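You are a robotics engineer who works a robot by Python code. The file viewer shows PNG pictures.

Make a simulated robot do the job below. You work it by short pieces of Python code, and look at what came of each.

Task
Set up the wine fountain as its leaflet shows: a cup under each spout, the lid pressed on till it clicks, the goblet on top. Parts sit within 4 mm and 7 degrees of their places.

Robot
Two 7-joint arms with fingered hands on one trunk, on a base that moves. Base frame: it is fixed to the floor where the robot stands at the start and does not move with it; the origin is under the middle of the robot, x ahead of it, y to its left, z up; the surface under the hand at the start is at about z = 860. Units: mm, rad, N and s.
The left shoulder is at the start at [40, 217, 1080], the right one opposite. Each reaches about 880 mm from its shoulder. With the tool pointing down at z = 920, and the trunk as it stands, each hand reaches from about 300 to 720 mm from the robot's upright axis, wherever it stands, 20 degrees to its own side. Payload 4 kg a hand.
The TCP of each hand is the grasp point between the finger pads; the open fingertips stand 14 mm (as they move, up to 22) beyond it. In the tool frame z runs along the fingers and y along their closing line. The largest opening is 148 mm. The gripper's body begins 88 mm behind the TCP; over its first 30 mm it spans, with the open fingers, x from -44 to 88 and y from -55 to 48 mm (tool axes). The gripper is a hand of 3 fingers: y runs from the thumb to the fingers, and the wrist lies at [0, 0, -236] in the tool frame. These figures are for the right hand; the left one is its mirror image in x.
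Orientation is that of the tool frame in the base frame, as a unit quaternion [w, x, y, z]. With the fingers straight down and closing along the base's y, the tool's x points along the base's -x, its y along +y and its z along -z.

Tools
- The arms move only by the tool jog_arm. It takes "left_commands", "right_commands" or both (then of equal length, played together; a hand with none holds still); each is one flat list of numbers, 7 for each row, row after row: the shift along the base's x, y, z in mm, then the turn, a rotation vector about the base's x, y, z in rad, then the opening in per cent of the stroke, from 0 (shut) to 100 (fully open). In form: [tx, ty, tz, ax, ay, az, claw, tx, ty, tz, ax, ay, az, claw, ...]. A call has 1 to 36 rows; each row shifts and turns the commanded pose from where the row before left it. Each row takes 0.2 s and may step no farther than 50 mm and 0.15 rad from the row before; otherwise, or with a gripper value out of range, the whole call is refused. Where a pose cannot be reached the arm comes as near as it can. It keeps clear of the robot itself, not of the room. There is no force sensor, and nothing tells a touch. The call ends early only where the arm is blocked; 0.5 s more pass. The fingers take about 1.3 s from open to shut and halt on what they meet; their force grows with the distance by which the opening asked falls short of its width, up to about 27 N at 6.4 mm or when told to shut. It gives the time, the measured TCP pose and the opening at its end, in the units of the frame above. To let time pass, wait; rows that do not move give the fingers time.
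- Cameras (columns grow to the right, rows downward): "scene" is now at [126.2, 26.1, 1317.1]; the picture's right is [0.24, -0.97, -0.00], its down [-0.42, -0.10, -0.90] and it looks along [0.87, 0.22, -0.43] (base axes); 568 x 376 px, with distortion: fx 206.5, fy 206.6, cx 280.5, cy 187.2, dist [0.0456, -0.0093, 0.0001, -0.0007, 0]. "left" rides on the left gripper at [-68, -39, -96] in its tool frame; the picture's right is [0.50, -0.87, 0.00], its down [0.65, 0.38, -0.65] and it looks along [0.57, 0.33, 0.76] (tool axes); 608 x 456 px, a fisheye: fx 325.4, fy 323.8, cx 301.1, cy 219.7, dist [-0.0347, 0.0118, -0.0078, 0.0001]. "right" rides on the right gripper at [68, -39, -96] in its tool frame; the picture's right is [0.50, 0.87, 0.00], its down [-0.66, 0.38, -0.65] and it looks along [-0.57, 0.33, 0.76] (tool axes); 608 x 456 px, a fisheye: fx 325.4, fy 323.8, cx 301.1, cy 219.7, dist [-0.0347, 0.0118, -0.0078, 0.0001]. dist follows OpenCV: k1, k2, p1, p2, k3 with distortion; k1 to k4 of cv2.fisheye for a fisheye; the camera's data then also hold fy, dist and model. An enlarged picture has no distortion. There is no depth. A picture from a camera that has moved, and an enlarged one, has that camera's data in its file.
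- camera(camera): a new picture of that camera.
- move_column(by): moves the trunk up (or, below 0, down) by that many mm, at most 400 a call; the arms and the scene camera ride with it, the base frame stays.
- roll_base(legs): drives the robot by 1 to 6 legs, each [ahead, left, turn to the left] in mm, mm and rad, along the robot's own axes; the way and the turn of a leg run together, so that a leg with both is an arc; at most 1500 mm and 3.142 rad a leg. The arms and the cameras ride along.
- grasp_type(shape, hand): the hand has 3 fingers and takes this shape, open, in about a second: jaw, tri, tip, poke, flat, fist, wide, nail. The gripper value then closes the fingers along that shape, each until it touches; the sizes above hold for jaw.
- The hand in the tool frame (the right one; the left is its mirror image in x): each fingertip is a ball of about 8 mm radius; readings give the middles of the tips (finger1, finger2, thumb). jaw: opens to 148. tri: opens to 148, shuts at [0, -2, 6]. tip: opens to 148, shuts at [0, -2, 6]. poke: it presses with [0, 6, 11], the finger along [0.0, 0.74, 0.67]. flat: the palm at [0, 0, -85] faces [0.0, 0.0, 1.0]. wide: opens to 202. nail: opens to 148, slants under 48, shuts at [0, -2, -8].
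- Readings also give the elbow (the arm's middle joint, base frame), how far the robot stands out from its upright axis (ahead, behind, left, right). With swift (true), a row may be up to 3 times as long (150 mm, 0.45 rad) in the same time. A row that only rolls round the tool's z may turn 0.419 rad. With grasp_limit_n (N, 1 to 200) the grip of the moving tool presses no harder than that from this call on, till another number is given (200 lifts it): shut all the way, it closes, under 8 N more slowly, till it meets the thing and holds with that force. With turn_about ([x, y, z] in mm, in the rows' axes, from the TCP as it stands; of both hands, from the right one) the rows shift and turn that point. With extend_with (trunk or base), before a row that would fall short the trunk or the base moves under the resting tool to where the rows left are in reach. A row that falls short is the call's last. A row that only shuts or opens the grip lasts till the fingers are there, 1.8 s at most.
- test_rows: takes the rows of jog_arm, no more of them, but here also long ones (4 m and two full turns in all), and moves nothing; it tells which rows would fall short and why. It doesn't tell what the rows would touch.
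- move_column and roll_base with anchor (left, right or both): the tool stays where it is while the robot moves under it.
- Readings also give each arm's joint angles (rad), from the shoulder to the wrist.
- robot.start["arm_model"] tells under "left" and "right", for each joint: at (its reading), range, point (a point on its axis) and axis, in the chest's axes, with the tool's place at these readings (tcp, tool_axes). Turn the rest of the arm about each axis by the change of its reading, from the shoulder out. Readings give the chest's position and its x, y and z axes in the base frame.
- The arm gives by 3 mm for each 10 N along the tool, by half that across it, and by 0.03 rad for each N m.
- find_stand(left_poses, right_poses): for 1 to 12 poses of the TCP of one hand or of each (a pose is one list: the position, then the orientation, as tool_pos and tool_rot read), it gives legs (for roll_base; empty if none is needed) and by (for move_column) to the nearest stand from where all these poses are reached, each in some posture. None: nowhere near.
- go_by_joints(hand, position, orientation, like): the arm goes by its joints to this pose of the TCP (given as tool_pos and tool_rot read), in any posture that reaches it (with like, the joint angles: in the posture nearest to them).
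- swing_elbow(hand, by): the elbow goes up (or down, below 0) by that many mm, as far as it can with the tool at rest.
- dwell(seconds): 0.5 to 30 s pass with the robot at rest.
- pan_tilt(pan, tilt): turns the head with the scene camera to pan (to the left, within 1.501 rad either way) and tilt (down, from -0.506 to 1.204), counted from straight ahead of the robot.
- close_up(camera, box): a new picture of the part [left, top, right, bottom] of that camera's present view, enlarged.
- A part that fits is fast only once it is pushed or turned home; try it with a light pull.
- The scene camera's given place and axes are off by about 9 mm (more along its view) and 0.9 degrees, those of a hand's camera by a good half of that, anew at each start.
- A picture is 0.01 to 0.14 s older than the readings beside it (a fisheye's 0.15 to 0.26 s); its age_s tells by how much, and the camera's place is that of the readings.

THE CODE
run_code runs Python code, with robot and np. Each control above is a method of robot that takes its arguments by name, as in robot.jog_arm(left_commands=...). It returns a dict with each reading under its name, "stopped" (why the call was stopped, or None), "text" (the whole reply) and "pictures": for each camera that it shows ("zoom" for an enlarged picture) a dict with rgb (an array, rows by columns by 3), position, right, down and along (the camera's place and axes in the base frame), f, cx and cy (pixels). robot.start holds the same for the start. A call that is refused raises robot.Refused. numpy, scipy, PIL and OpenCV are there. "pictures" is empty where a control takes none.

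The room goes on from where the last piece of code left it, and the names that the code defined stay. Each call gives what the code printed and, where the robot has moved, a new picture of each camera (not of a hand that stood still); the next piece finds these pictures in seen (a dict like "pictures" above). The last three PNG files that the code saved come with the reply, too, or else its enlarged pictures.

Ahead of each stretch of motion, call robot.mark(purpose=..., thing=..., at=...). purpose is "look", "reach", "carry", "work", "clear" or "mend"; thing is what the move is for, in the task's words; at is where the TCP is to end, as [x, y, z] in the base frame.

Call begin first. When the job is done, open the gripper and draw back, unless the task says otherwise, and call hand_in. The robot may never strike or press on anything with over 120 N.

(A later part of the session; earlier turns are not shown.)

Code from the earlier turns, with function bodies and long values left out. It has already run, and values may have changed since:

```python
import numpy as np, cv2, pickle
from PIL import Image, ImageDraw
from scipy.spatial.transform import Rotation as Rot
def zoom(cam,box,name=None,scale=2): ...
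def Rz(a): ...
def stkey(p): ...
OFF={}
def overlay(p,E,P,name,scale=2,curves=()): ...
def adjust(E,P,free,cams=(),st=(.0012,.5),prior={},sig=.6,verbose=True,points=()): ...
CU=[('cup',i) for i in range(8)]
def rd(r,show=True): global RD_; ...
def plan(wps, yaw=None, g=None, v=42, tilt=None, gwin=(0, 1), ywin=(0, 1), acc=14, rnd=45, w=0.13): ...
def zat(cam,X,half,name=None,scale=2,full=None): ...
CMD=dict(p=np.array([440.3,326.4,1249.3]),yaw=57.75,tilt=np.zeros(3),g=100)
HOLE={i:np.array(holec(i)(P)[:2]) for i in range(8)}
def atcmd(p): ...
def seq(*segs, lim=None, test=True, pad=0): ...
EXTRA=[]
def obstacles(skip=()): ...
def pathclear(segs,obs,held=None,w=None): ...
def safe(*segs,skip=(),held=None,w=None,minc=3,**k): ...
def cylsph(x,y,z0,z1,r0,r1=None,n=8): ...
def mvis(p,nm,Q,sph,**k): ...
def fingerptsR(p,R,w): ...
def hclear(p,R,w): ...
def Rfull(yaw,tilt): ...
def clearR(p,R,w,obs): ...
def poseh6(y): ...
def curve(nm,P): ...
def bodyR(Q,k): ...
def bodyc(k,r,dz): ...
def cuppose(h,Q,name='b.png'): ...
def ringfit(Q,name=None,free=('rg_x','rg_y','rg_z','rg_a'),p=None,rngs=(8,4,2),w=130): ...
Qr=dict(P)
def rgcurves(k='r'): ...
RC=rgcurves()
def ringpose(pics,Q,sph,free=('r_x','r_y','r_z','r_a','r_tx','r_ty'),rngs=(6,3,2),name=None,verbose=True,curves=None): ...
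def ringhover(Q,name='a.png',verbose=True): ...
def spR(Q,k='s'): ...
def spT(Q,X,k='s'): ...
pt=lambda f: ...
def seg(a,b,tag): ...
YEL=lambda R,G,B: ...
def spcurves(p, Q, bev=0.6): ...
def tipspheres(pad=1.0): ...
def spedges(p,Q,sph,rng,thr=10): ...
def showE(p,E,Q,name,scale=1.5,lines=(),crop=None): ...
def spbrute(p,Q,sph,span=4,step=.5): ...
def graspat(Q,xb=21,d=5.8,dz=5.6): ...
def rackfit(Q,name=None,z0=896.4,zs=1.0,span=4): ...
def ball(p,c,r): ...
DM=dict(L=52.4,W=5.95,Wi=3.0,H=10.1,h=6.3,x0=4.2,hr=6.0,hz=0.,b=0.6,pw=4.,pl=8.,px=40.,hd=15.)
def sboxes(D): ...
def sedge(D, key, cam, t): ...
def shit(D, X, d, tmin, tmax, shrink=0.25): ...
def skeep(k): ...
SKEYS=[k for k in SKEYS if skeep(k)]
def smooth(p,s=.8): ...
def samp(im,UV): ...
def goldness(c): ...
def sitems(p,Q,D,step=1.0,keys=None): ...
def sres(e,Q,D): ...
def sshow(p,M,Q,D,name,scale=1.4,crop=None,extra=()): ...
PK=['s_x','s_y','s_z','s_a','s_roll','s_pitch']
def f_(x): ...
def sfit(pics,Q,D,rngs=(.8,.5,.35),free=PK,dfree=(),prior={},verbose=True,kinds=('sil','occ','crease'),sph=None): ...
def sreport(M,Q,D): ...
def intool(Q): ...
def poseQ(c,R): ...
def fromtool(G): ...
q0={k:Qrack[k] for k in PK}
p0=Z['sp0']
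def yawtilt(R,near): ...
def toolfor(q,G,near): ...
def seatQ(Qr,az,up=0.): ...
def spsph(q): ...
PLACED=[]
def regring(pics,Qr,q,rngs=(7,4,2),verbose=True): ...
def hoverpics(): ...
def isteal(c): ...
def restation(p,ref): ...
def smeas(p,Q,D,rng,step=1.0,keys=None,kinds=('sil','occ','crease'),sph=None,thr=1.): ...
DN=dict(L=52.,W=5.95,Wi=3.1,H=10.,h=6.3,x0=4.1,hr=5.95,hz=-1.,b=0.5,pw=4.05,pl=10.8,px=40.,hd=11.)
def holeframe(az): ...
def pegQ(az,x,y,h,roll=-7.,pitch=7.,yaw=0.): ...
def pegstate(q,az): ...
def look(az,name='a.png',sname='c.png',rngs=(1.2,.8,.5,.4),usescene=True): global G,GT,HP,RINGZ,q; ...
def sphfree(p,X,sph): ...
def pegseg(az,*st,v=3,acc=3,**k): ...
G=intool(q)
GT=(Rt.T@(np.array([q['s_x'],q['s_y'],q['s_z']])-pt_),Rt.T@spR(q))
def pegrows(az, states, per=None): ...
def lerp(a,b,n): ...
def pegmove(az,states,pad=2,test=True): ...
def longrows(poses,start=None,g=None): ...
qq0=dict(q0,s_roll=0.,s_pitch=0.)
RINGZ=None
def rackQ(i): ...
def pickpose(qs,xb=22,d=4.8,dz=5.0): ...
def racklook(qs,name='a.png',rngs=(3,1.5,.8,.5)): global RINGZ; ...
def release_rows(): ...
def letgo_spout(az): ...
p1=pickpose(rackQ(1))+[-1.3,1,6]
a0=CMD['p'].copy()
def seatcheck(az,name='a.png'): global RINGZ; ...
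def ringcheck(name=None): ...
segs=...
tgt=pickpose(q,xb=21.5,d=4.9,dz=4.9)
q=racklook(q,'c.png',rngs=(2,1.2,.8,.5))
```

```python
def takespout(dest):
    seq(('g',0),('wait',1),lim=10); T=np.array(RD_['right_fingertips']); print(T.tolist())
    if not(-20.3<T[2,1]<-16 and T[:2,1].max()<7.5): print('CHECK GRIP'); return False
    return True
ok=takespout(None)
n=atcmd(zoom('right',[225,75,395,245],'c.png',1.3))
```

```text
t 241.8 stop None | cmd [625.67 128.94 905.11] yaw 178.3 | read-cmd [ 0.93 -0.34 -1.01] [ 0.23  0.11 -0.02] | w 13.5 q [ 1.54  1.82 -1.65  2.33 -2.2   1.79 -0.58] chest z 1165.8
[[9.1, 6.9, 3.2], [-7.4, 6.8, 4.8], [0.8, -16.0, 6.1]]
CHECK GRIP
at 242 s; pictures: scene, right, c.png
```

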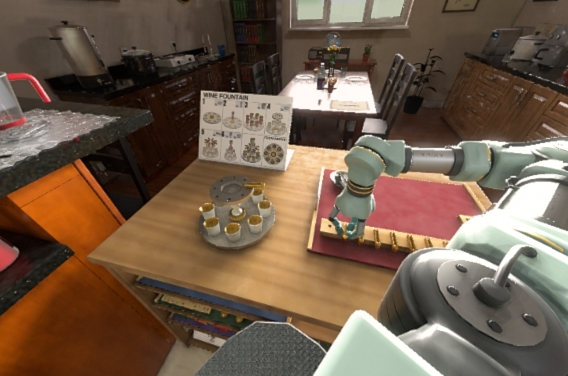

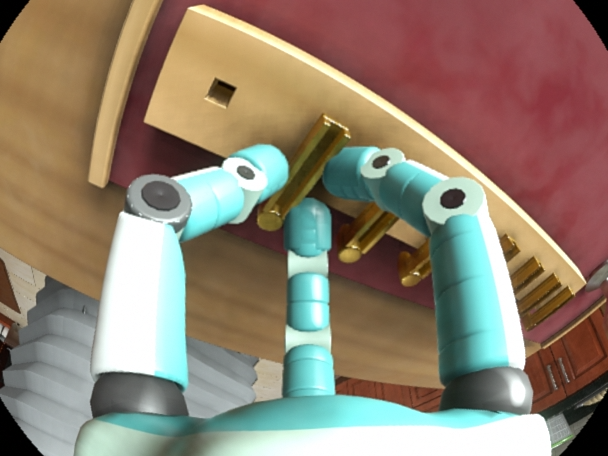

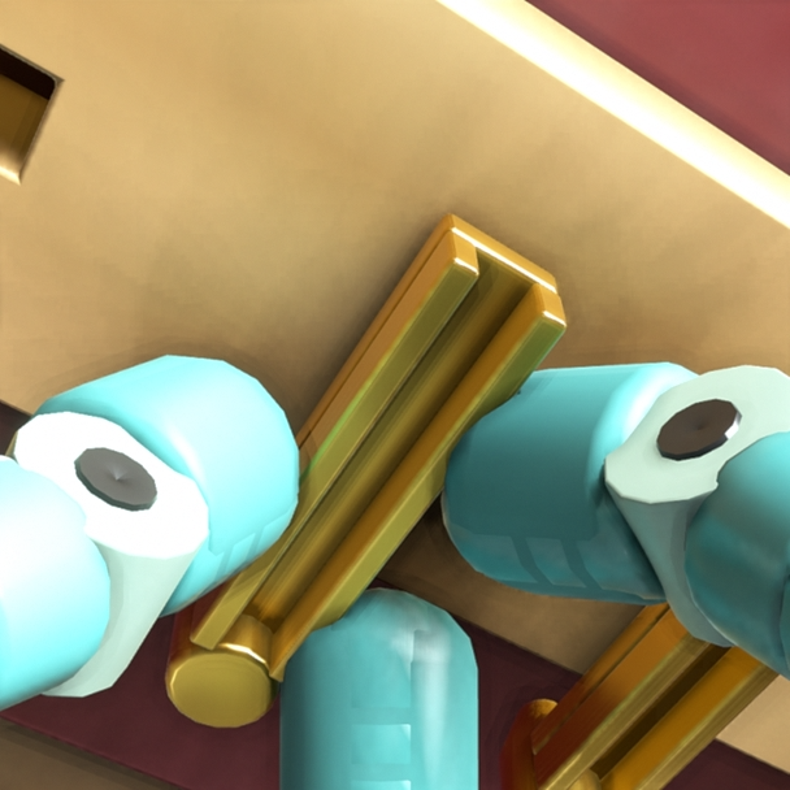

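```python
G0=(GT[0].copy(),GT[1].copy())
def handfit(Gi,name='a.png',rngs=(2.5,1.5,.8,.5,.4)):
    global RINGZ,G,GT,q; RINGZ=None
    n=atcmd(zoom('right',[235,90,375,245])); n1=atcmd(zoom('right',[280,85,370,175])); n2=atcmd(zoom('right',[240,165,320,245])); OFF.pop(stkey(n),None); sph=tipspheres(1.5); q=fromtool(Gi)
    sfit([n],q,DN,rngs=rngs[:2],free=('s_x','s_y','s_a'),kinds=('sil',),sph=sph,verbose=False)
    pr={'s_z':(q['s_z'],.3),'s_pitch':(q['s_pitch'],.01),'s_roll':(q['s_roll'],.01)}
    sfit([n],q,DN,rngs=rngs[1:3],sph=sph,verbose=False,prior=pr); M=sfit([n1,n2],q,DN,rngs=rngs[2:],sph=sph,verbose=False); G=intool(q); GT=G
    print('in hand',G[0],Rot.from_matrix(np.diag([1,-1,-1])@G[1]).as_euler('ZXY',degrees=True)); sshow(n,[],q,DN,name,1.3)
def liftspout(az):
    robot.mark(purpose='carry',thing='spout',at=toolfor(seatQ(Qr,az),G0,az)[0].tolist())
    seq(([CMD['p']+[0,0,28]],dict(v=14,acc=7)),pad=2); print(RD_['right_fingertips'])
Gi=(intool(q)[0]+[0,0,-1],G0[1])
liftspout(330); handfit(Gi)
def carrysegs(az,near,via=None,v=30):
    p,y,t=toolfor(pegQ(az,-3.5,-3.5,5.),G,near); p2=toolfor(pegQ(az,-7,-7,16.),G,near)[0]
    via=via if via is not None else [np.r_[(CMD['p'][:2]*.35+p[:2]*.65),1048]]
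    return [([CMD['p']+[0,20,60]]+via+[p2+[0,0,6],p2],dict(yaw=y,tilt=t,v=v,acc=10,w=.148)),([p],dict(v=6,acc=4))]
EXTRA[:]=[(*spT(x,[xb,0,0])[:2],8,1004.5) for x in PLACED for xb in(0,12,24,36,48)]
segs=carrysegs(330,-30); print(pathclear(segs,obstacles(()),(36,26),None)); seq(*segs,pad=2,test='only')
```

```text
t 243.4 stop None | cmd [625.67 128.94 933.11] yaw 178.3 | read-cmd [-0.07 -0.24 -1.51] [0.23 0.11 0.1 ] | w 14.4 q [ 1.54  1.83 -1.54  2.34 -2.18  1.9  -0.64] chest z 1165.8
[[7.3, 7.5, 2.9], [-5.8, 7.3, 4.0], [0.8, -16.0, 6.1]]
in hand [-21.64  -3.73   3.78] [ 0.2  -4.95  6.69]
clear fingers 19.1 [ 703.06  439.1  1028.61] | held 7.6 [ 703.06  439.1  1028.61]
7.606678153352959
too many rows 40
at 243 s; pictures: scene, right, a.png
```

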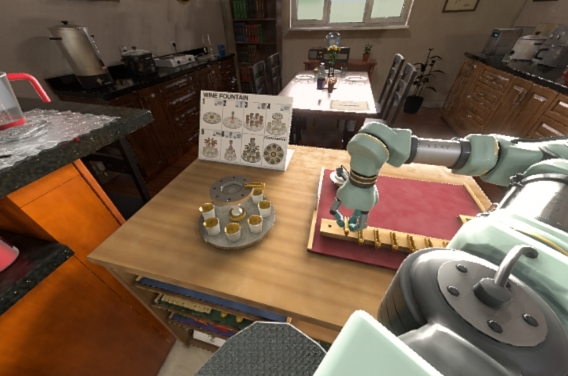

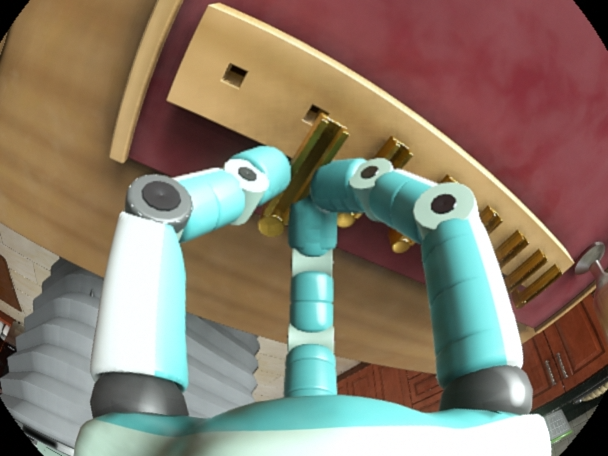

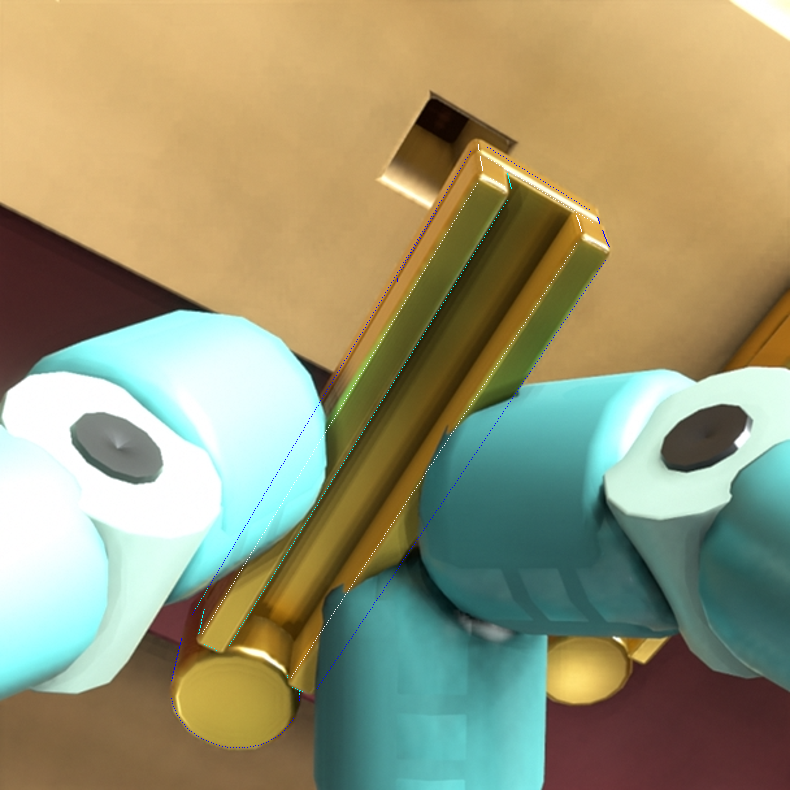

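```python
def carrysegs(az,near,via=None,v=30):
    p,y,t=toolfor(pegQ(az,-5,-5,10.),G,near); p2=toolfor(pegQ(az,-9,-9,24.),G,near)[0]
    via=via if via is not None else [np.r_[(CMD['p'][:2]*.35+p[:2]*.65),1052]]
    return [([CMD['p']+[0,20,60]]+via+[p2,p],dict(yaw=y,tilt=t,v=v,acc=8,w=.148,rnd=30))]
segs=carrysegs(330,-30); print(len(plan(segs[0][0],**segs[0][1])[0])//7)
if safe(*segs,held=(36,26),pad=min(3,36-len(plan(segs[0][0],**segs[0][1])[0])//7)): st=look(330)
```

```text
35
clear fingers 24.1 [ 705.12  439.64 1033.6 ] | held 10.1 [ 705.12  439.64 1033.6 ]
t 250.8 stop None | cmd [ 705.12  439.64 1033.6 ] yaw -30.4 | read-cmd [ 1.68  0.26 -2.  ] [0.05 0.12 0.23] | w 13.9 q [ 1.59  0.9  -1.25  1.46 -2.52  2.38  2.76] chest z 1166.6
n 797 med px 0.22 out 0.01

true-cmd [ 2.05 -2.55 -0.22] [ 0.26 -0.04  0.08]
if unslipped: peg x -8.01 y -3.92 h 9.80 | roll -7.2 pitch 6.9 yaw 0.1
n [52, 18, 57] peg x -7.79 y -2.71 h 10.64 | roll -5.8 pitch 8.2 yaw 0.0
at 251 s; pictures: scene, right, a.png
```

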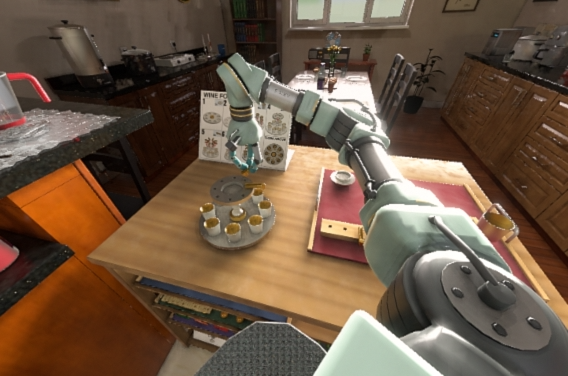

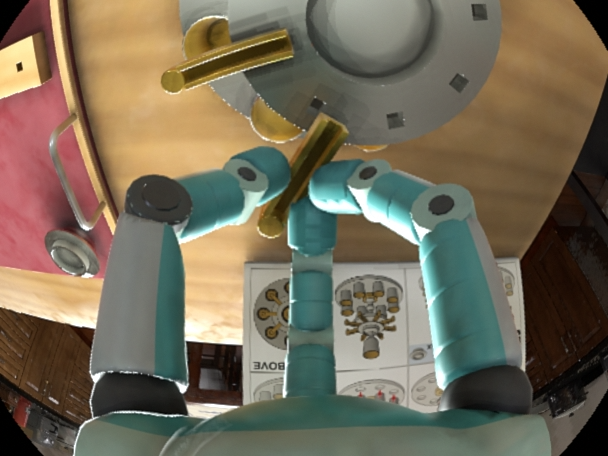

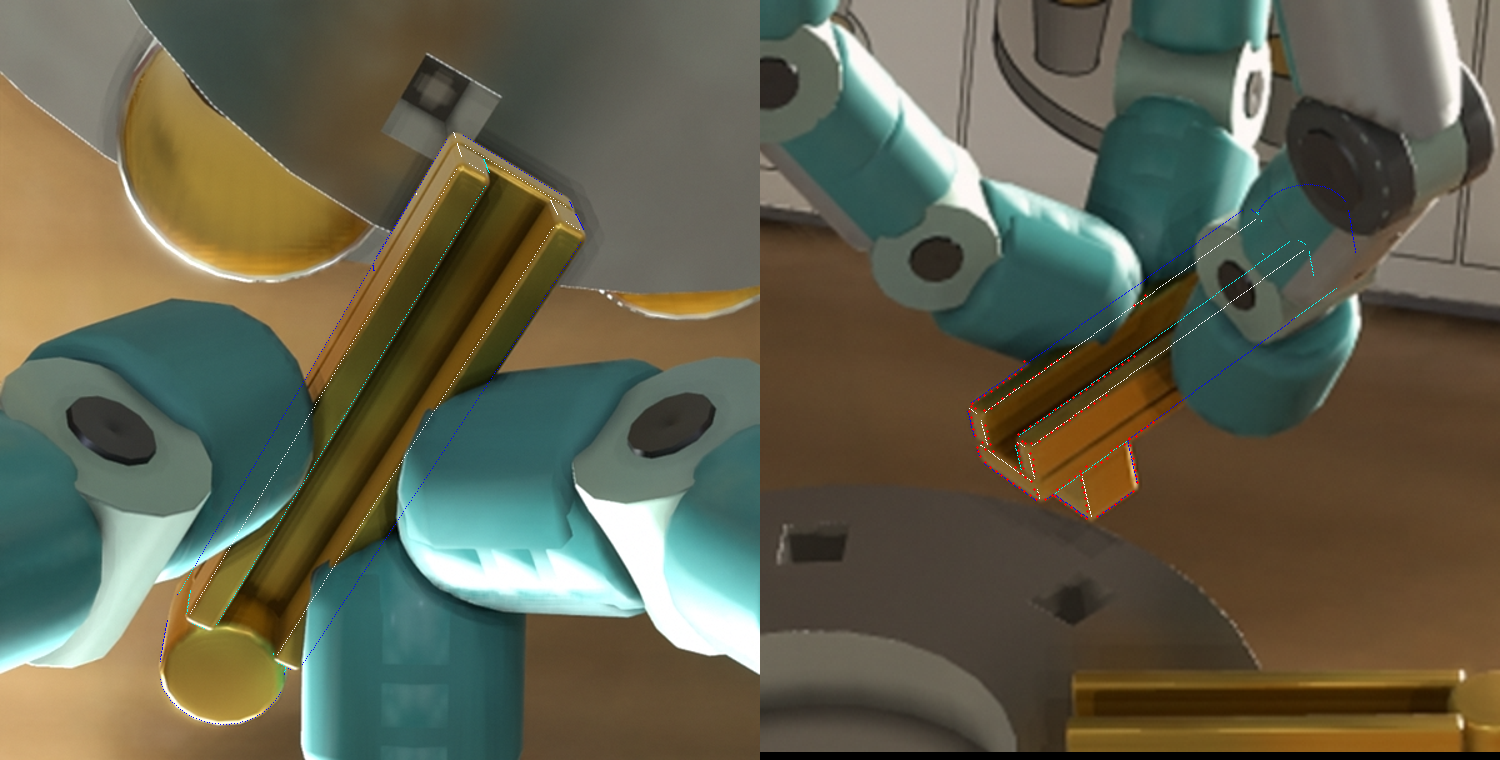

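```python
pegmove(330,lerp(st,[-2.5,-2.3,1.8,-7,7,0],4),pad=3); st=look(330)
```

```text
t 252.3 stop None | cmd [ 700.51  441.15 1024.57] yaw -30.3 | read-cmd [ 1.79 -0.75 -1.47] [-0.06  0.16  0.11] | w 13.9 q [ 1.54  0.91 -1.2   1.5  -2.51  2.35  2.81] chest z 1166.6
n 784 med px 0.21 out 0.01

true-cmd [ 1.62 -2.46 -1.71] [ 0.08  0.02 -0.45]
if unslipped: peg x -2.09 y -2.21 h 0.39 | roll -6.8 pitch 7.0 yaw -0.5
n [54, 16, 60] peg x -1.41 y -1.87 h 1.67 | roll -6.9 pitch 5.7 yaw -0.6
at 252 s; pictures: scene, right, a.png
```

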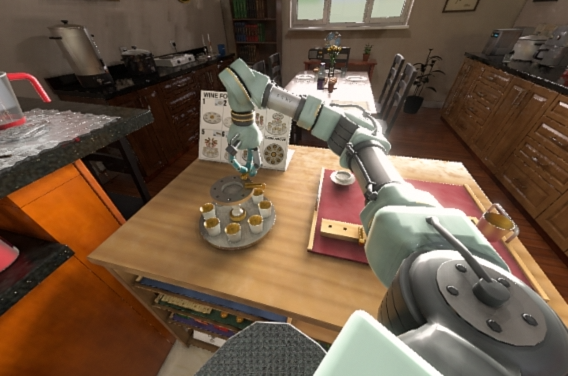

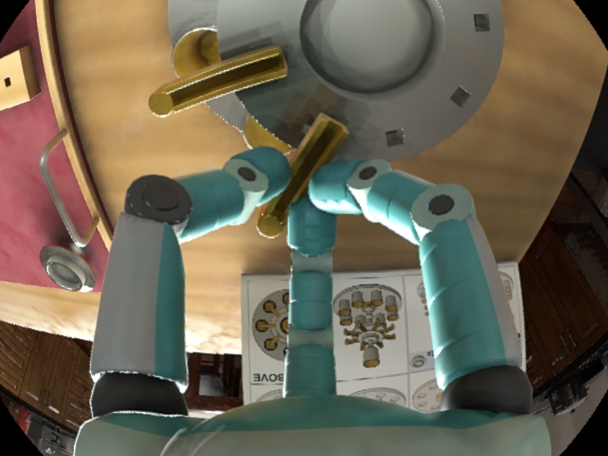

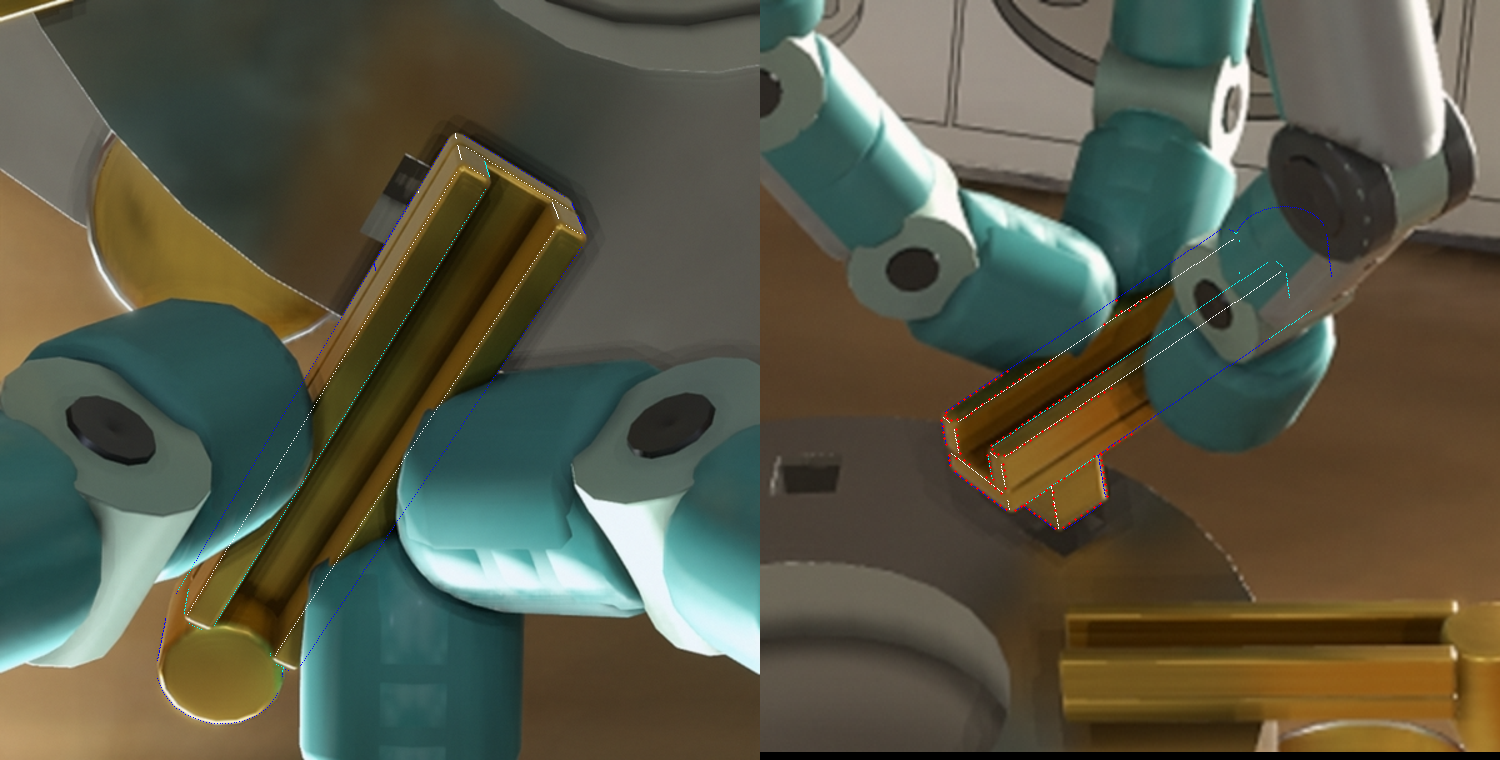

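```python
qq=dict(q); sfit([HP['n1'],HP['n2']],qq,DN,rngs=(.6,.5,.4),sph=tipspheres(1.5),verbose=False); pegstate(qq,330)
def slidein(az,st):
    m1=[min(-1.0,st[0]+.8),min(-.9,st[1]+.8),-.8,-7,7,0]; m2=[.55,.5,-2.4,-7,7,0]
    pegmove(az,lerp(st,m1,2)+lerp(m1,m2,2),pad=3)
slidein(330,st); st=look(330)
```

```text
peg x -1.27 y -1.83 h 1.87 | roll -6.9 pitch 5.5 yaw -0.5
t 253.8 stop None | cmd [ 697.07  440.47 1020.93] yaw -29.8 | read-cmd [ 0.73  0.43 -2.03] [0.35 0.3  0.37] | w 14.0 q [ 1.53  0.91 -1.21  1.53 -2.52  2.35  2.82] chest z 1166.6
n 759 med px 0.2 out 0.01

true-cmd [ 2.43 -1.87 -1.47] [ 0.37  0.26 -0.09]
if unslipped: peg x 0.36 y -0.35 h -2.10 | roll -7.1 pitch 6.6 yaw 0.3
n [46, 19, 43] peg x 0.37 y -0.44 h -1.58 | roll -6.5 pitch 5.7 yaw -0.6
at 254 s; pictures: scene, right, a.png
```

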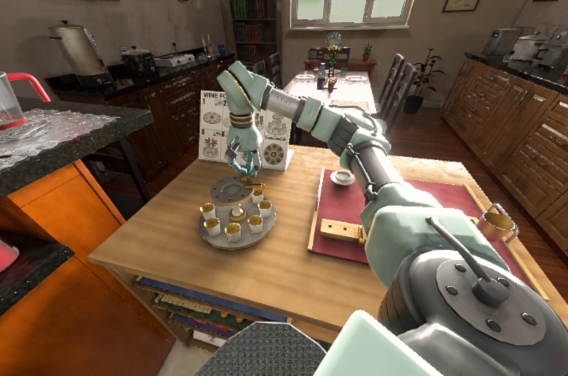

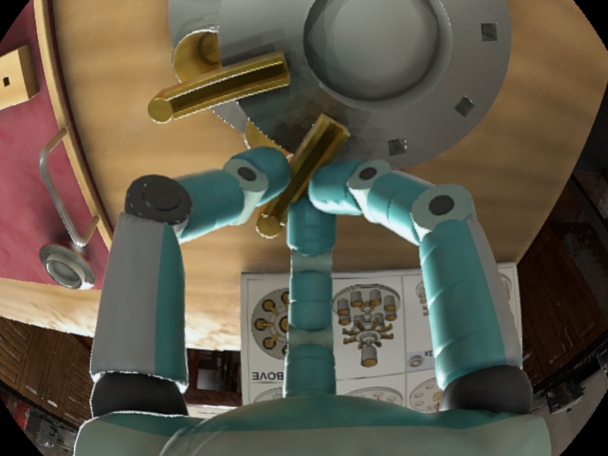

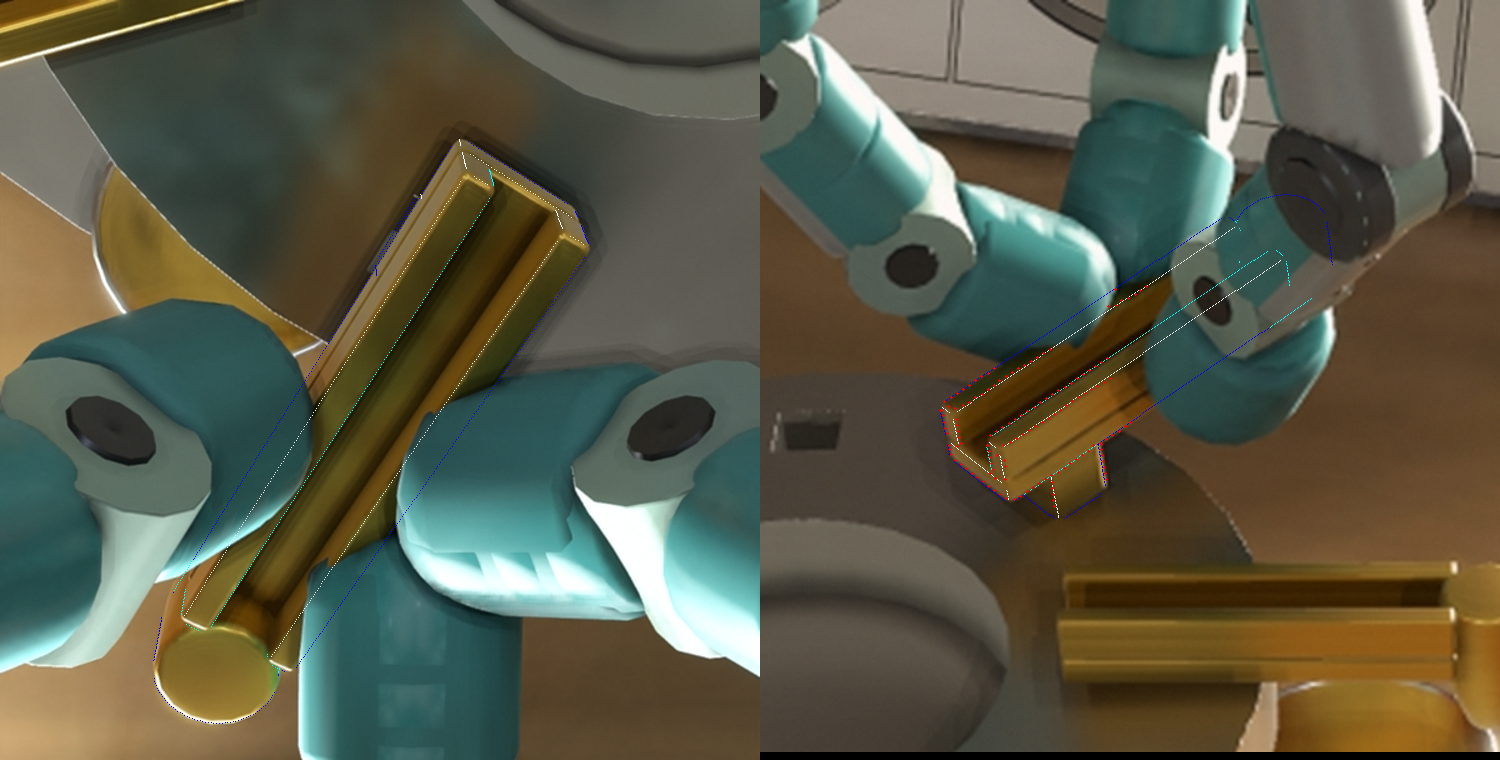

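```python
m0=[.35,.45,-2.3,-6,5,0]; m1=[.15,.25,-3.6,-3,2.5,0]
pegmove(330,lerp(st,m0,1)+lerp(m0,m1,2),pad=3); st=look(330)
```

```text
t 255.1 stop None | cmd [ 699.15  440.7  1017.49] yaw -29.0 | read-cmd [ 1.05 -0.7  -0.19] [0.09 0.02 0.36] | w 14.4 q [ 1.55  0.89 -1.23  1.43 -2.48  2.37  2.73] chest z 1166.6
n 768 med px 0.21 out 0.01

true-cmd [ 2.25 -1.89 -0.1 ] [0.2  0.05 0.03]
if unslipped: peg x 0.09 y 0.37 h -2.19 | roll -3.0 pitch 2.8 yaw 0.2
n [42, 16, 40] peg x 0.22 y 0.38 h -1.93 | roll -3.1 pitch 2.5 yaw 0.8
at 255 s; pictures: scene, right, a.png
```

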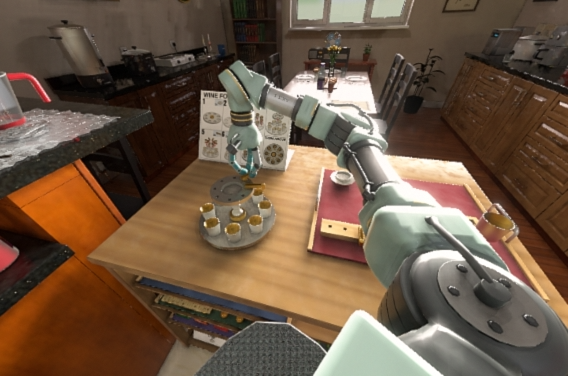

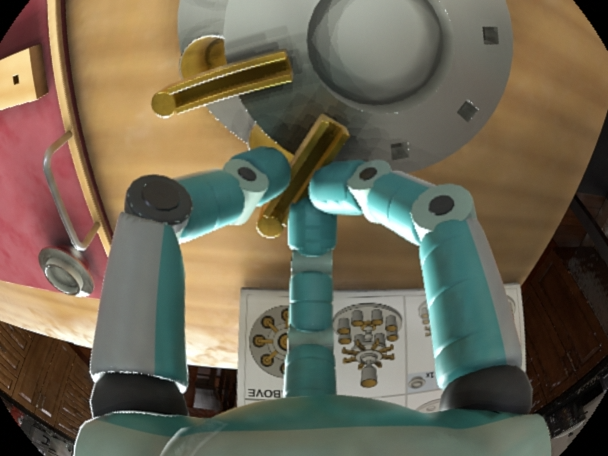

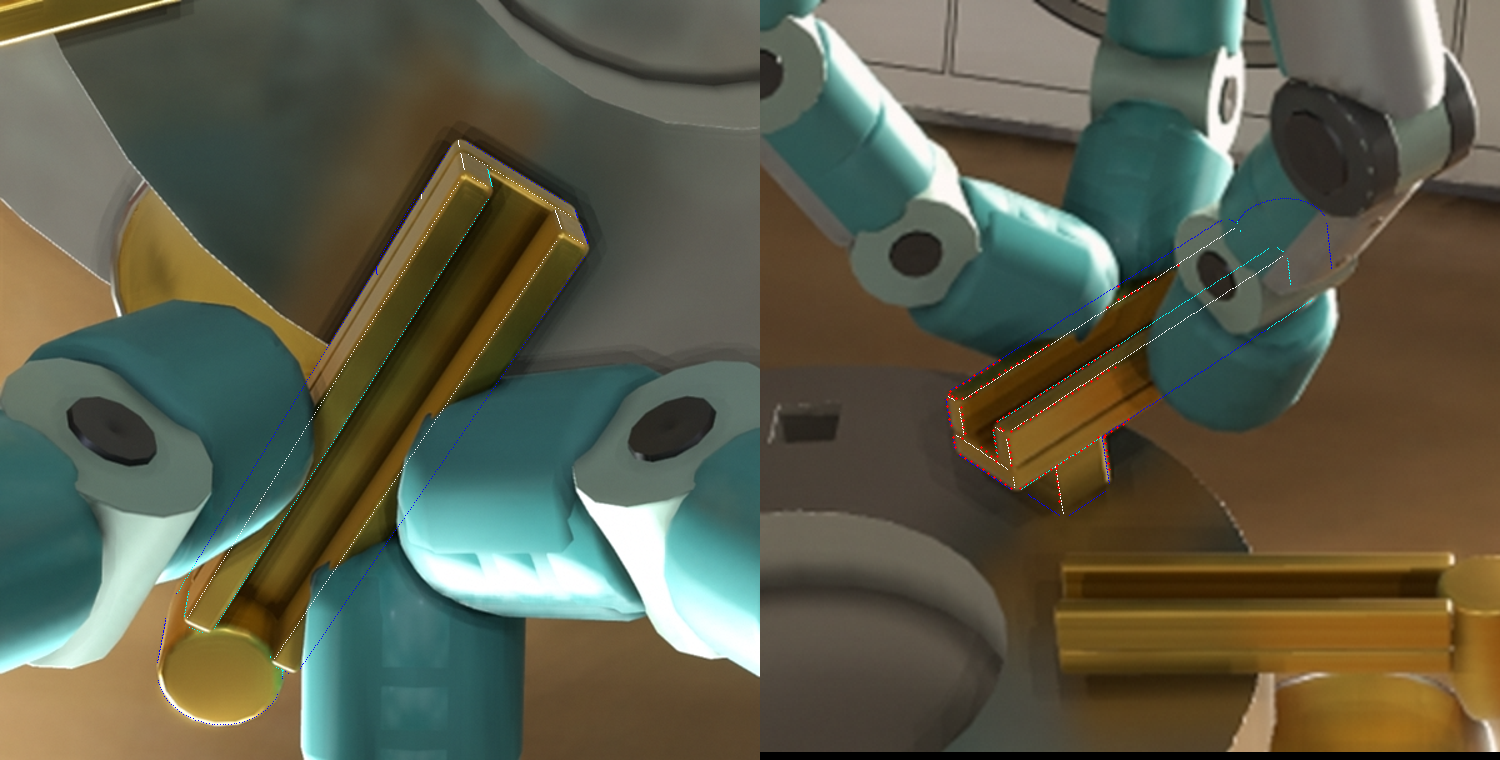

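```python
def seatit(az,st,end=-10.8):
    m2=[0,0,min(-4.,st[2]-1.5),-.3,.3,0]; m3=[0,0,end,0,0,0]
    pegmove(az,lerp(st,m2,2 if abs(st[3])<4.5 else 3)+lerp(m2,m3,3),pad=3)
seatit(330,st,-10.5); st=look(330)
```

```text
t 256.8 stop None | cmd [ 701.07  441.36 1007.61] yaw -29.8 | read-cmd [ 1.83 -0.76 -0.71] [ 0.1  -0.07  0.16] | w 14.5 q [ 1.54  0.87 -1.24  1.35 -2.45  2.38  2.69] chest z 1166.6
n 699 med px 0.21 out 0.02

true-cmd [ 1.85 -2.2  -0.56] [ 0.16 -0.15 -0.11]
if unslipped: peg x 0.10 y 0.35 h -10.95 | roll -0.1 pitch 0.2 yaw -0.1
n [12, 15, 16] peg x -0.01 y 0.21 h -10.94 | roll -0.2 pitch 0.4 yaw -0.2
at 257 s; pictures: scene, right, a.png
```

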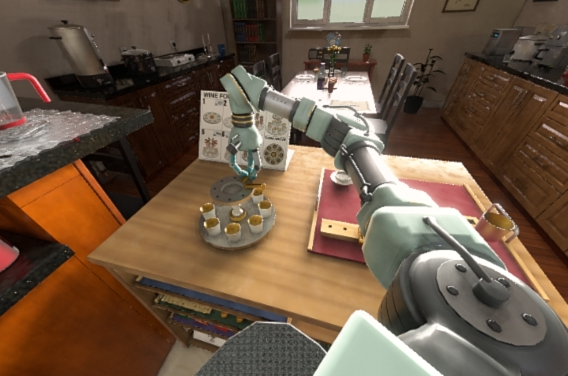

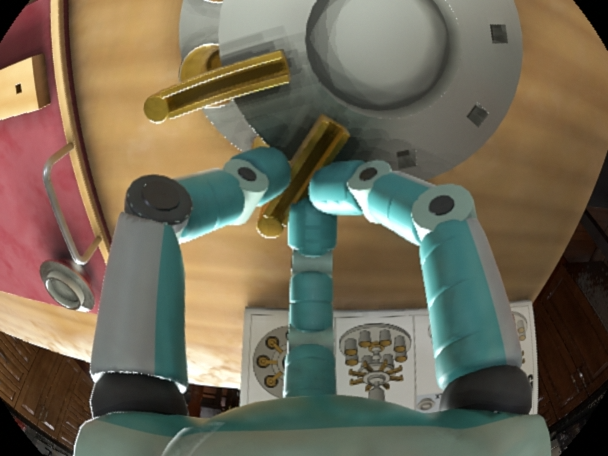

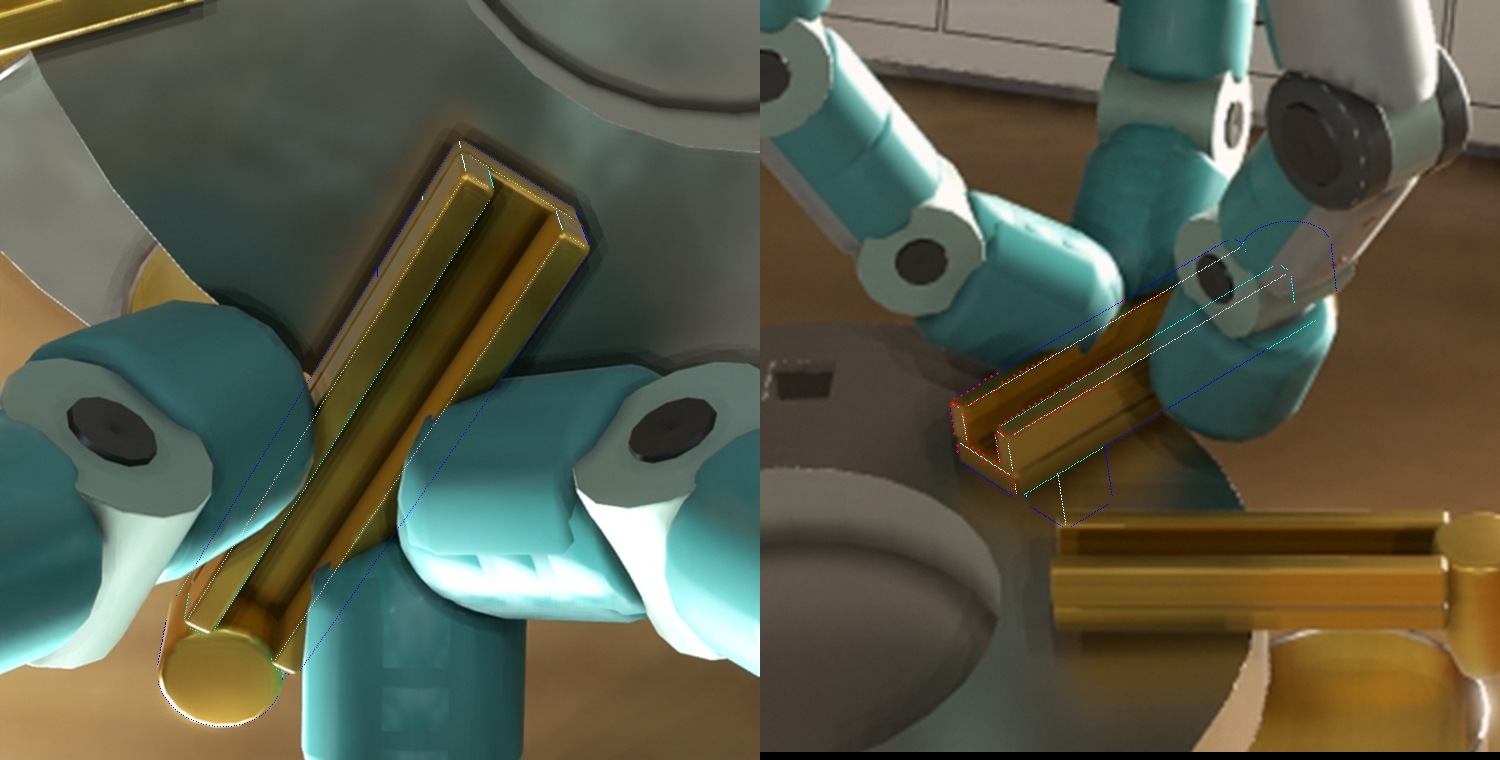

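```python
def letgo_spout(az):
    a0=CMD['p'].copy(); robot.mark(purpose='clear',thing='spout',at=(a0+[0,0,22]).tolist())
    seq(('g',22),([a0+[0,0,22]],dict(g=26,v=12,acc=6)),pad=1); PLACED.append(seatQ(Qr,az))
    EXTRA[:]=[(*spT(x,[xb,0,0])[:2],8,1004.5) for x in PLACED for xb in(0,12,24,36,48)]
def reachspout(i,via=None):
    p1=pickpose(rackQ(i),xb=21.5)+[-.7,1.3,6.5]; robot.mark(purpose='reach',thing='spout',at=(p1-[0,0,4]).tolist())
    a0=CMD['p']; via=via if via is not None else [np.r_[a0[0]*.7+p1[0]*.3,350,a0[2]+4]]
    sg=(via+[p1+[0,25,70],p1+[0,0,30],p1],dict(yaw=178.3,tilt=np.zeros(3),v=36,acc=7,w=.148,ywin=(0,.93),rnd=35))
    nrow=len(plan(sg[0],**sg[1])[0])//7; print('rows',nrow)
    r=safe(sg,pad=min(3,36-nrow))
    if r and nrow>33: rd(robot.dwell(seconds=.5))
    return r
letgo_spout(330); seatcheck(330,'b.png')
if reachspout(2): q=racklook(rackQ(2),'c.png')
```

```text
t 259.3 stop None | cmd [ 701.07  441.36 1029.61] yaw -29.8 | read-cmd [ 1.63 -1.16 -1.51] [-0.04 -0.15  0.17] | w 37.9 q [ 1.6   0.87 -1.27  1.33 -2.45  2.42  2.66] chest z 1166.6
n 742 med px 0.21 out 0.02

peg x 0.07 y 0.28 h -11.07 | roll 0.5 pitch -0.2 yaw -0.5
Traceback (most recent call last):
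  File "code132", line 14, in <module>
    if reachspout(2): q=racklook(rackQ(2),'c.png')
       ~~~~~~~~~~^^^
  File "code132", line 9, in reachspout
    nrow=len(plan(sg[0],**sg[1])[0])//7; print('rows',nrow)
             ~~~~^^^^^^^^^^^^^^^
Exception: too long
at 259 s; pictures: scene, right, b.png
```

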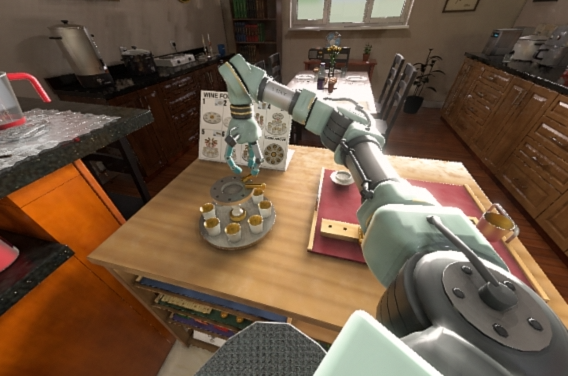

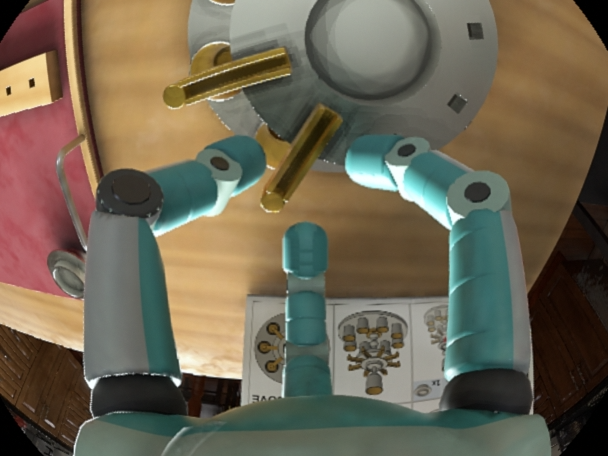

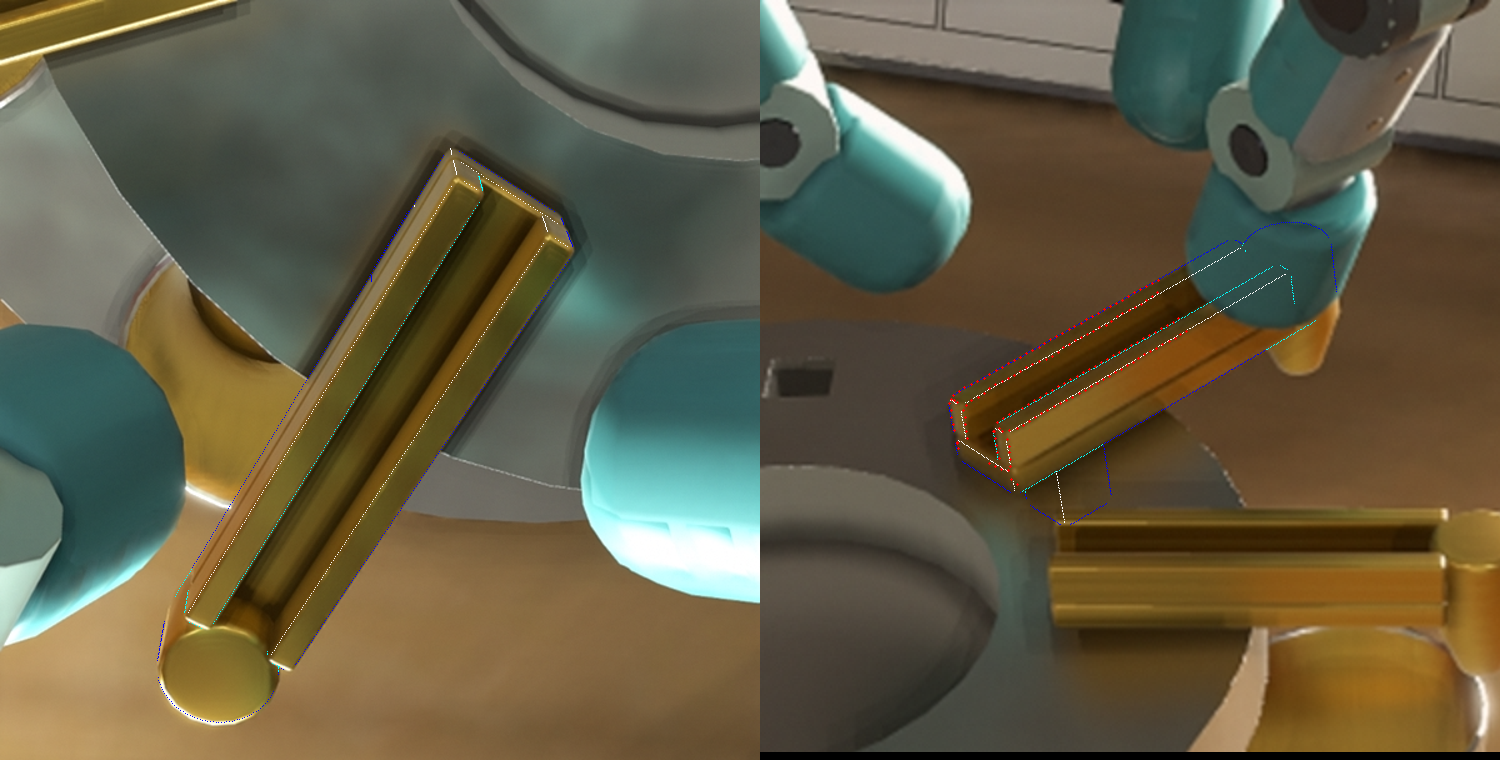

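```python
def rounded(W,rnd):
    W=[np.array(w,float) for w in W]; out=[W[0]]
    for a,b,c in zip(W,W[1:],W[2:]):
        la,lc=np.linalg.norm(a-b),np.linalg.norm(c-b); r1,r2=min(rnd,la*.5),min(rnd,lc*.5); u=b+(a-b)*r1/la; v=b+(c-b)*r2/lc
        out+=[(1-t)**2*u+2*t*(1-t)*b+t*t*v for t in np.linspace(0,1,12)]
    return np.array(out+[W[-1]])
def trap(n,ra,rd_):
    k=np.arange(n)+.5; v=np.minimum.reduce([np.ones(n),k/ra,(n-k)/rd_]); return np.cumsum(v)/v.sum()
_plan0=plan
def plan(wps,flow=False,**k):
    if not flow: return _plan0(wps,**k)
    yaw=k.get('yaw',CMD['yaw']); tilt=np.array(k.get('tilt',CMD['tilt']),float); g=k.get('g',CMD['g']); v=k.get('v',34); ya,yb=k.get('skip',(0,2))
    C=rounded([CMD['p']]+list(wps),k.get('rnd',40)); S=np.r_[0,np.cumsum(np.linalg.norm(np.diff(C,axis=0),axis=1))]
    for n in range(4,37):
        if n-ya-yb<2: continue
        s=trap(n,3,k.get('ease',6))*S[-1]; f=np.r_[np.zeros(ya),trap(n-ya-yb,2.5,2.5),np.ones(yb)]; rows=[]; p0,R0=CMD['p'],CMD['R']
        for i in range(n):
            p=np.array([np.interp(s[i],S,C[:,j]) for j in range(3)]); R=Rfull(CMD['yaw']+(yaw-CMD['yaw'])*f[i],CMD['tilt']+(tilt-CMD['tilt'])*f[i])
            rows.append([*(p-p0),*Rot.from_matrix(R@R0.T).as_rotvec(),CMD['g']+(g-CMD['g'])*f[i]]); p0,R0=p,R
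        A=np.array(rows)
        if np.linalg.norm(A[:,:3],axis=1).max()<=v and np.linalg.norm(A[:,3:6],axis=1).max()<=k.get('w',.146): return [float(x) for x in A.ravel()],dict(p=p0,yaw=yaw,tilt=tilt,g=g,R=R0)
    raise Exception('too long')
def reachspout(i,via=None):
    p1=pickpose(rackQ(i),xb=21.5)+[-.7,1.3,6.5]; robot.mark(purpose='reach',thing='spout',at=(p1-[0,0,4]).tolist())
    a0=CMD['p']; via=via if via is not None else [np.r_[a0[0]*.7+p1[0]*.3,345,a0[2]+4]]
    sg=(via+[p1+[0,25,75],p1+[0,0,35],p1],dict(flow=True,yaw=178.3,tilt=np.zeros(3),v=36,skip=(0,4),ease=7))
    nrow=len(plan(sg[0],**sg[1])[0])//7; print('rows',nrow)
    r=safe(sg,pad=min(3,36-nrow))
    if r and nrow>33: rd(robot.dwell(seconds=.5))
    return r
_racklook=racklook
def racklook(qs,name='a.png',rngs=(3,1.5,.8,.5)):
    global SKEYS; keep=SKEYS; SKEYS=[k for k in keep if k[0]!='peg']
    try: return _racklook(qs,name,rngs)
    finally: SKEYS=keep
if reachspout(2): q=racklook(rackQ(2),'c.png')
```

```text
rows 32
clear fingers 11.0 [ 699.1   433.14 1029.95] | held 99.0 None
t 266.3 stop None | cmd [624.05  85.96 908.9 ] yaw 178.3 | read-cmd [ 2.15 -0.96 -2.6 ] [-0.23  0.12  0.21] | w 37.9 q [ 1.55  1.96 -1.65  2.34 -2.2   1.81 -0.72] chest z 1166.4
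n 323 s_x 601.55(0.03) s_y 91.17(0.02) s_z 900.82(0.07) s_a -1.74(0.03)
head in tool [-22.65  -4.54   8.08]
at 266 s; pictures: scene, right, c.png
```

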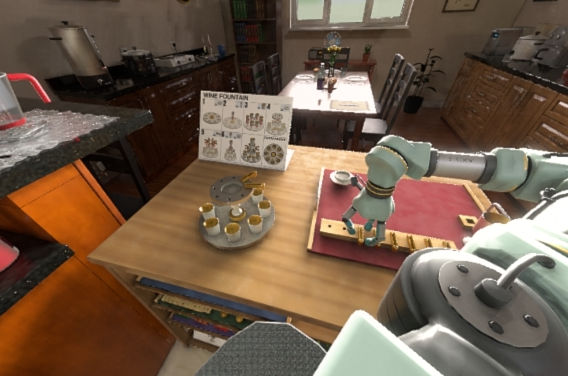

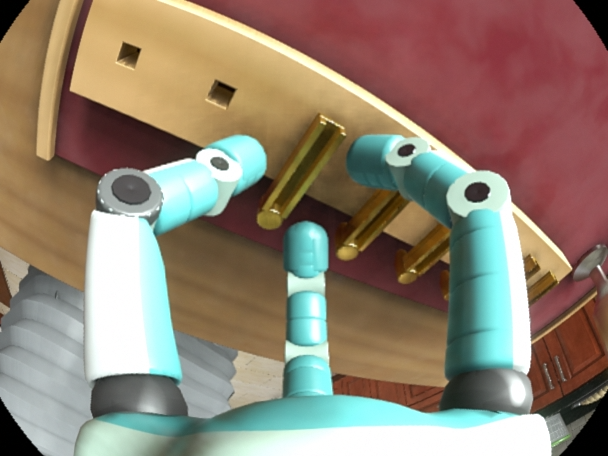

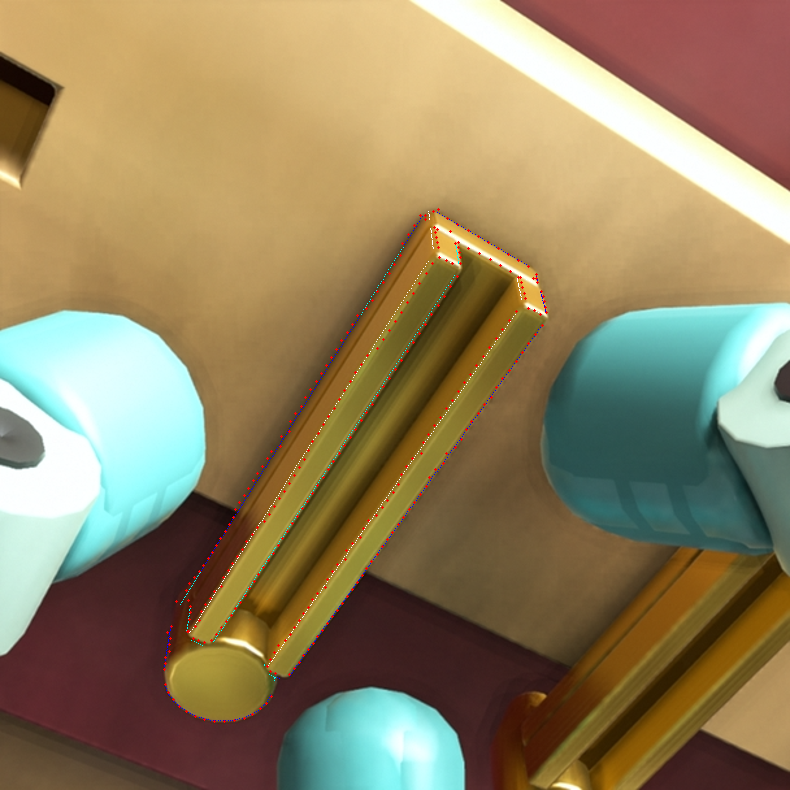

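```python
def lowerspout():
    global q
    tgt=pickpose(q,xb=21.5,d=5.2,dz=4.6); print(tgt-CMD['p']); seq(([tgt],dict(v=3,acc=3,g=22)),pad=2)
    q=racklook(q,'c.png',rngs=(2,1.2,.8,.5)); h=intool(q)[0]; return 4.3<h[2]<5.7 and abs(h[1]+5)<1.6
def takespout():
    seq(('g',0),('wait',1),lim=10); T=np.array(RD_['right_fingertips']); print(T.tolist()); gap=T[:2,1].mean()-T[2,1]
    if not(21.3<gap<25.5 and abs(T[0,1]-T[1,1])<2): print('CHECK GRIP',gap); return False
    return True
def pickup(az):
    if lowerspout() and takespout():
        Gi=(intool(q)[0]+[0,0,-1],G0[1]); liftspout(az); handfit(Gi); return True
    print('STOPPED')
G0=(GT[0].copy(),GT[1].copy())
pickup(15)
```

```text
[-1.17 -0.64 -3.48]
t 267.4 stop None | cmd [622.88  85.32 905.42] yaw 178.3 | read-cmd [ 2.42 -0.02 -3.02] [-0.11  0.12  0.21] | w 33.3 q [ 1.55  1.96 -1.67  2.35 -2.2   1.8  -0.71] chest z 1166.4
n 324 s_x 602.01(0.03) s_y 91.14(0.02) s_z 900.46(0.07) s_a -1.99(0.03)
head in tool [-21.03  -5.2    4.95]
t 269.1 stop None | cmd [622.88  85.32 905.42] yaw 178.3 | read-cmd [ 2.52  0.28 -3.02] [-0.11  0.12  0.21] | w 12.8 q [ 1.55  1.96 -1.67  2.35 -2.2   1.79 -0.71] chest z 1166.4
[[7.2, 5.9, 4.4], [-6.8, 5.9, 3.7], [-0.2, -18.2, 6.5]]
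t 270.9 stop None | cmd [622.88  85.32 933.42] yaw 178.3 | read-cmd [ 2.32 -0.72 -2.62] [-0.23  0.12  0.21] | w 12.0 q [ 1.53  1.97 -1.54  2.35 -2.17  1.89 -0.76] chest z 1166.4
[[8.6, 6.0, 4.0], [-7.1, 6.1, 4.5], [-0.2, -18.2, 6.5]]
in hand [-20.54  -4.96   4.08] [ 0.77 -3.67  1.55]
at 271 s; pictures: scene, right, c.png, a.png
```

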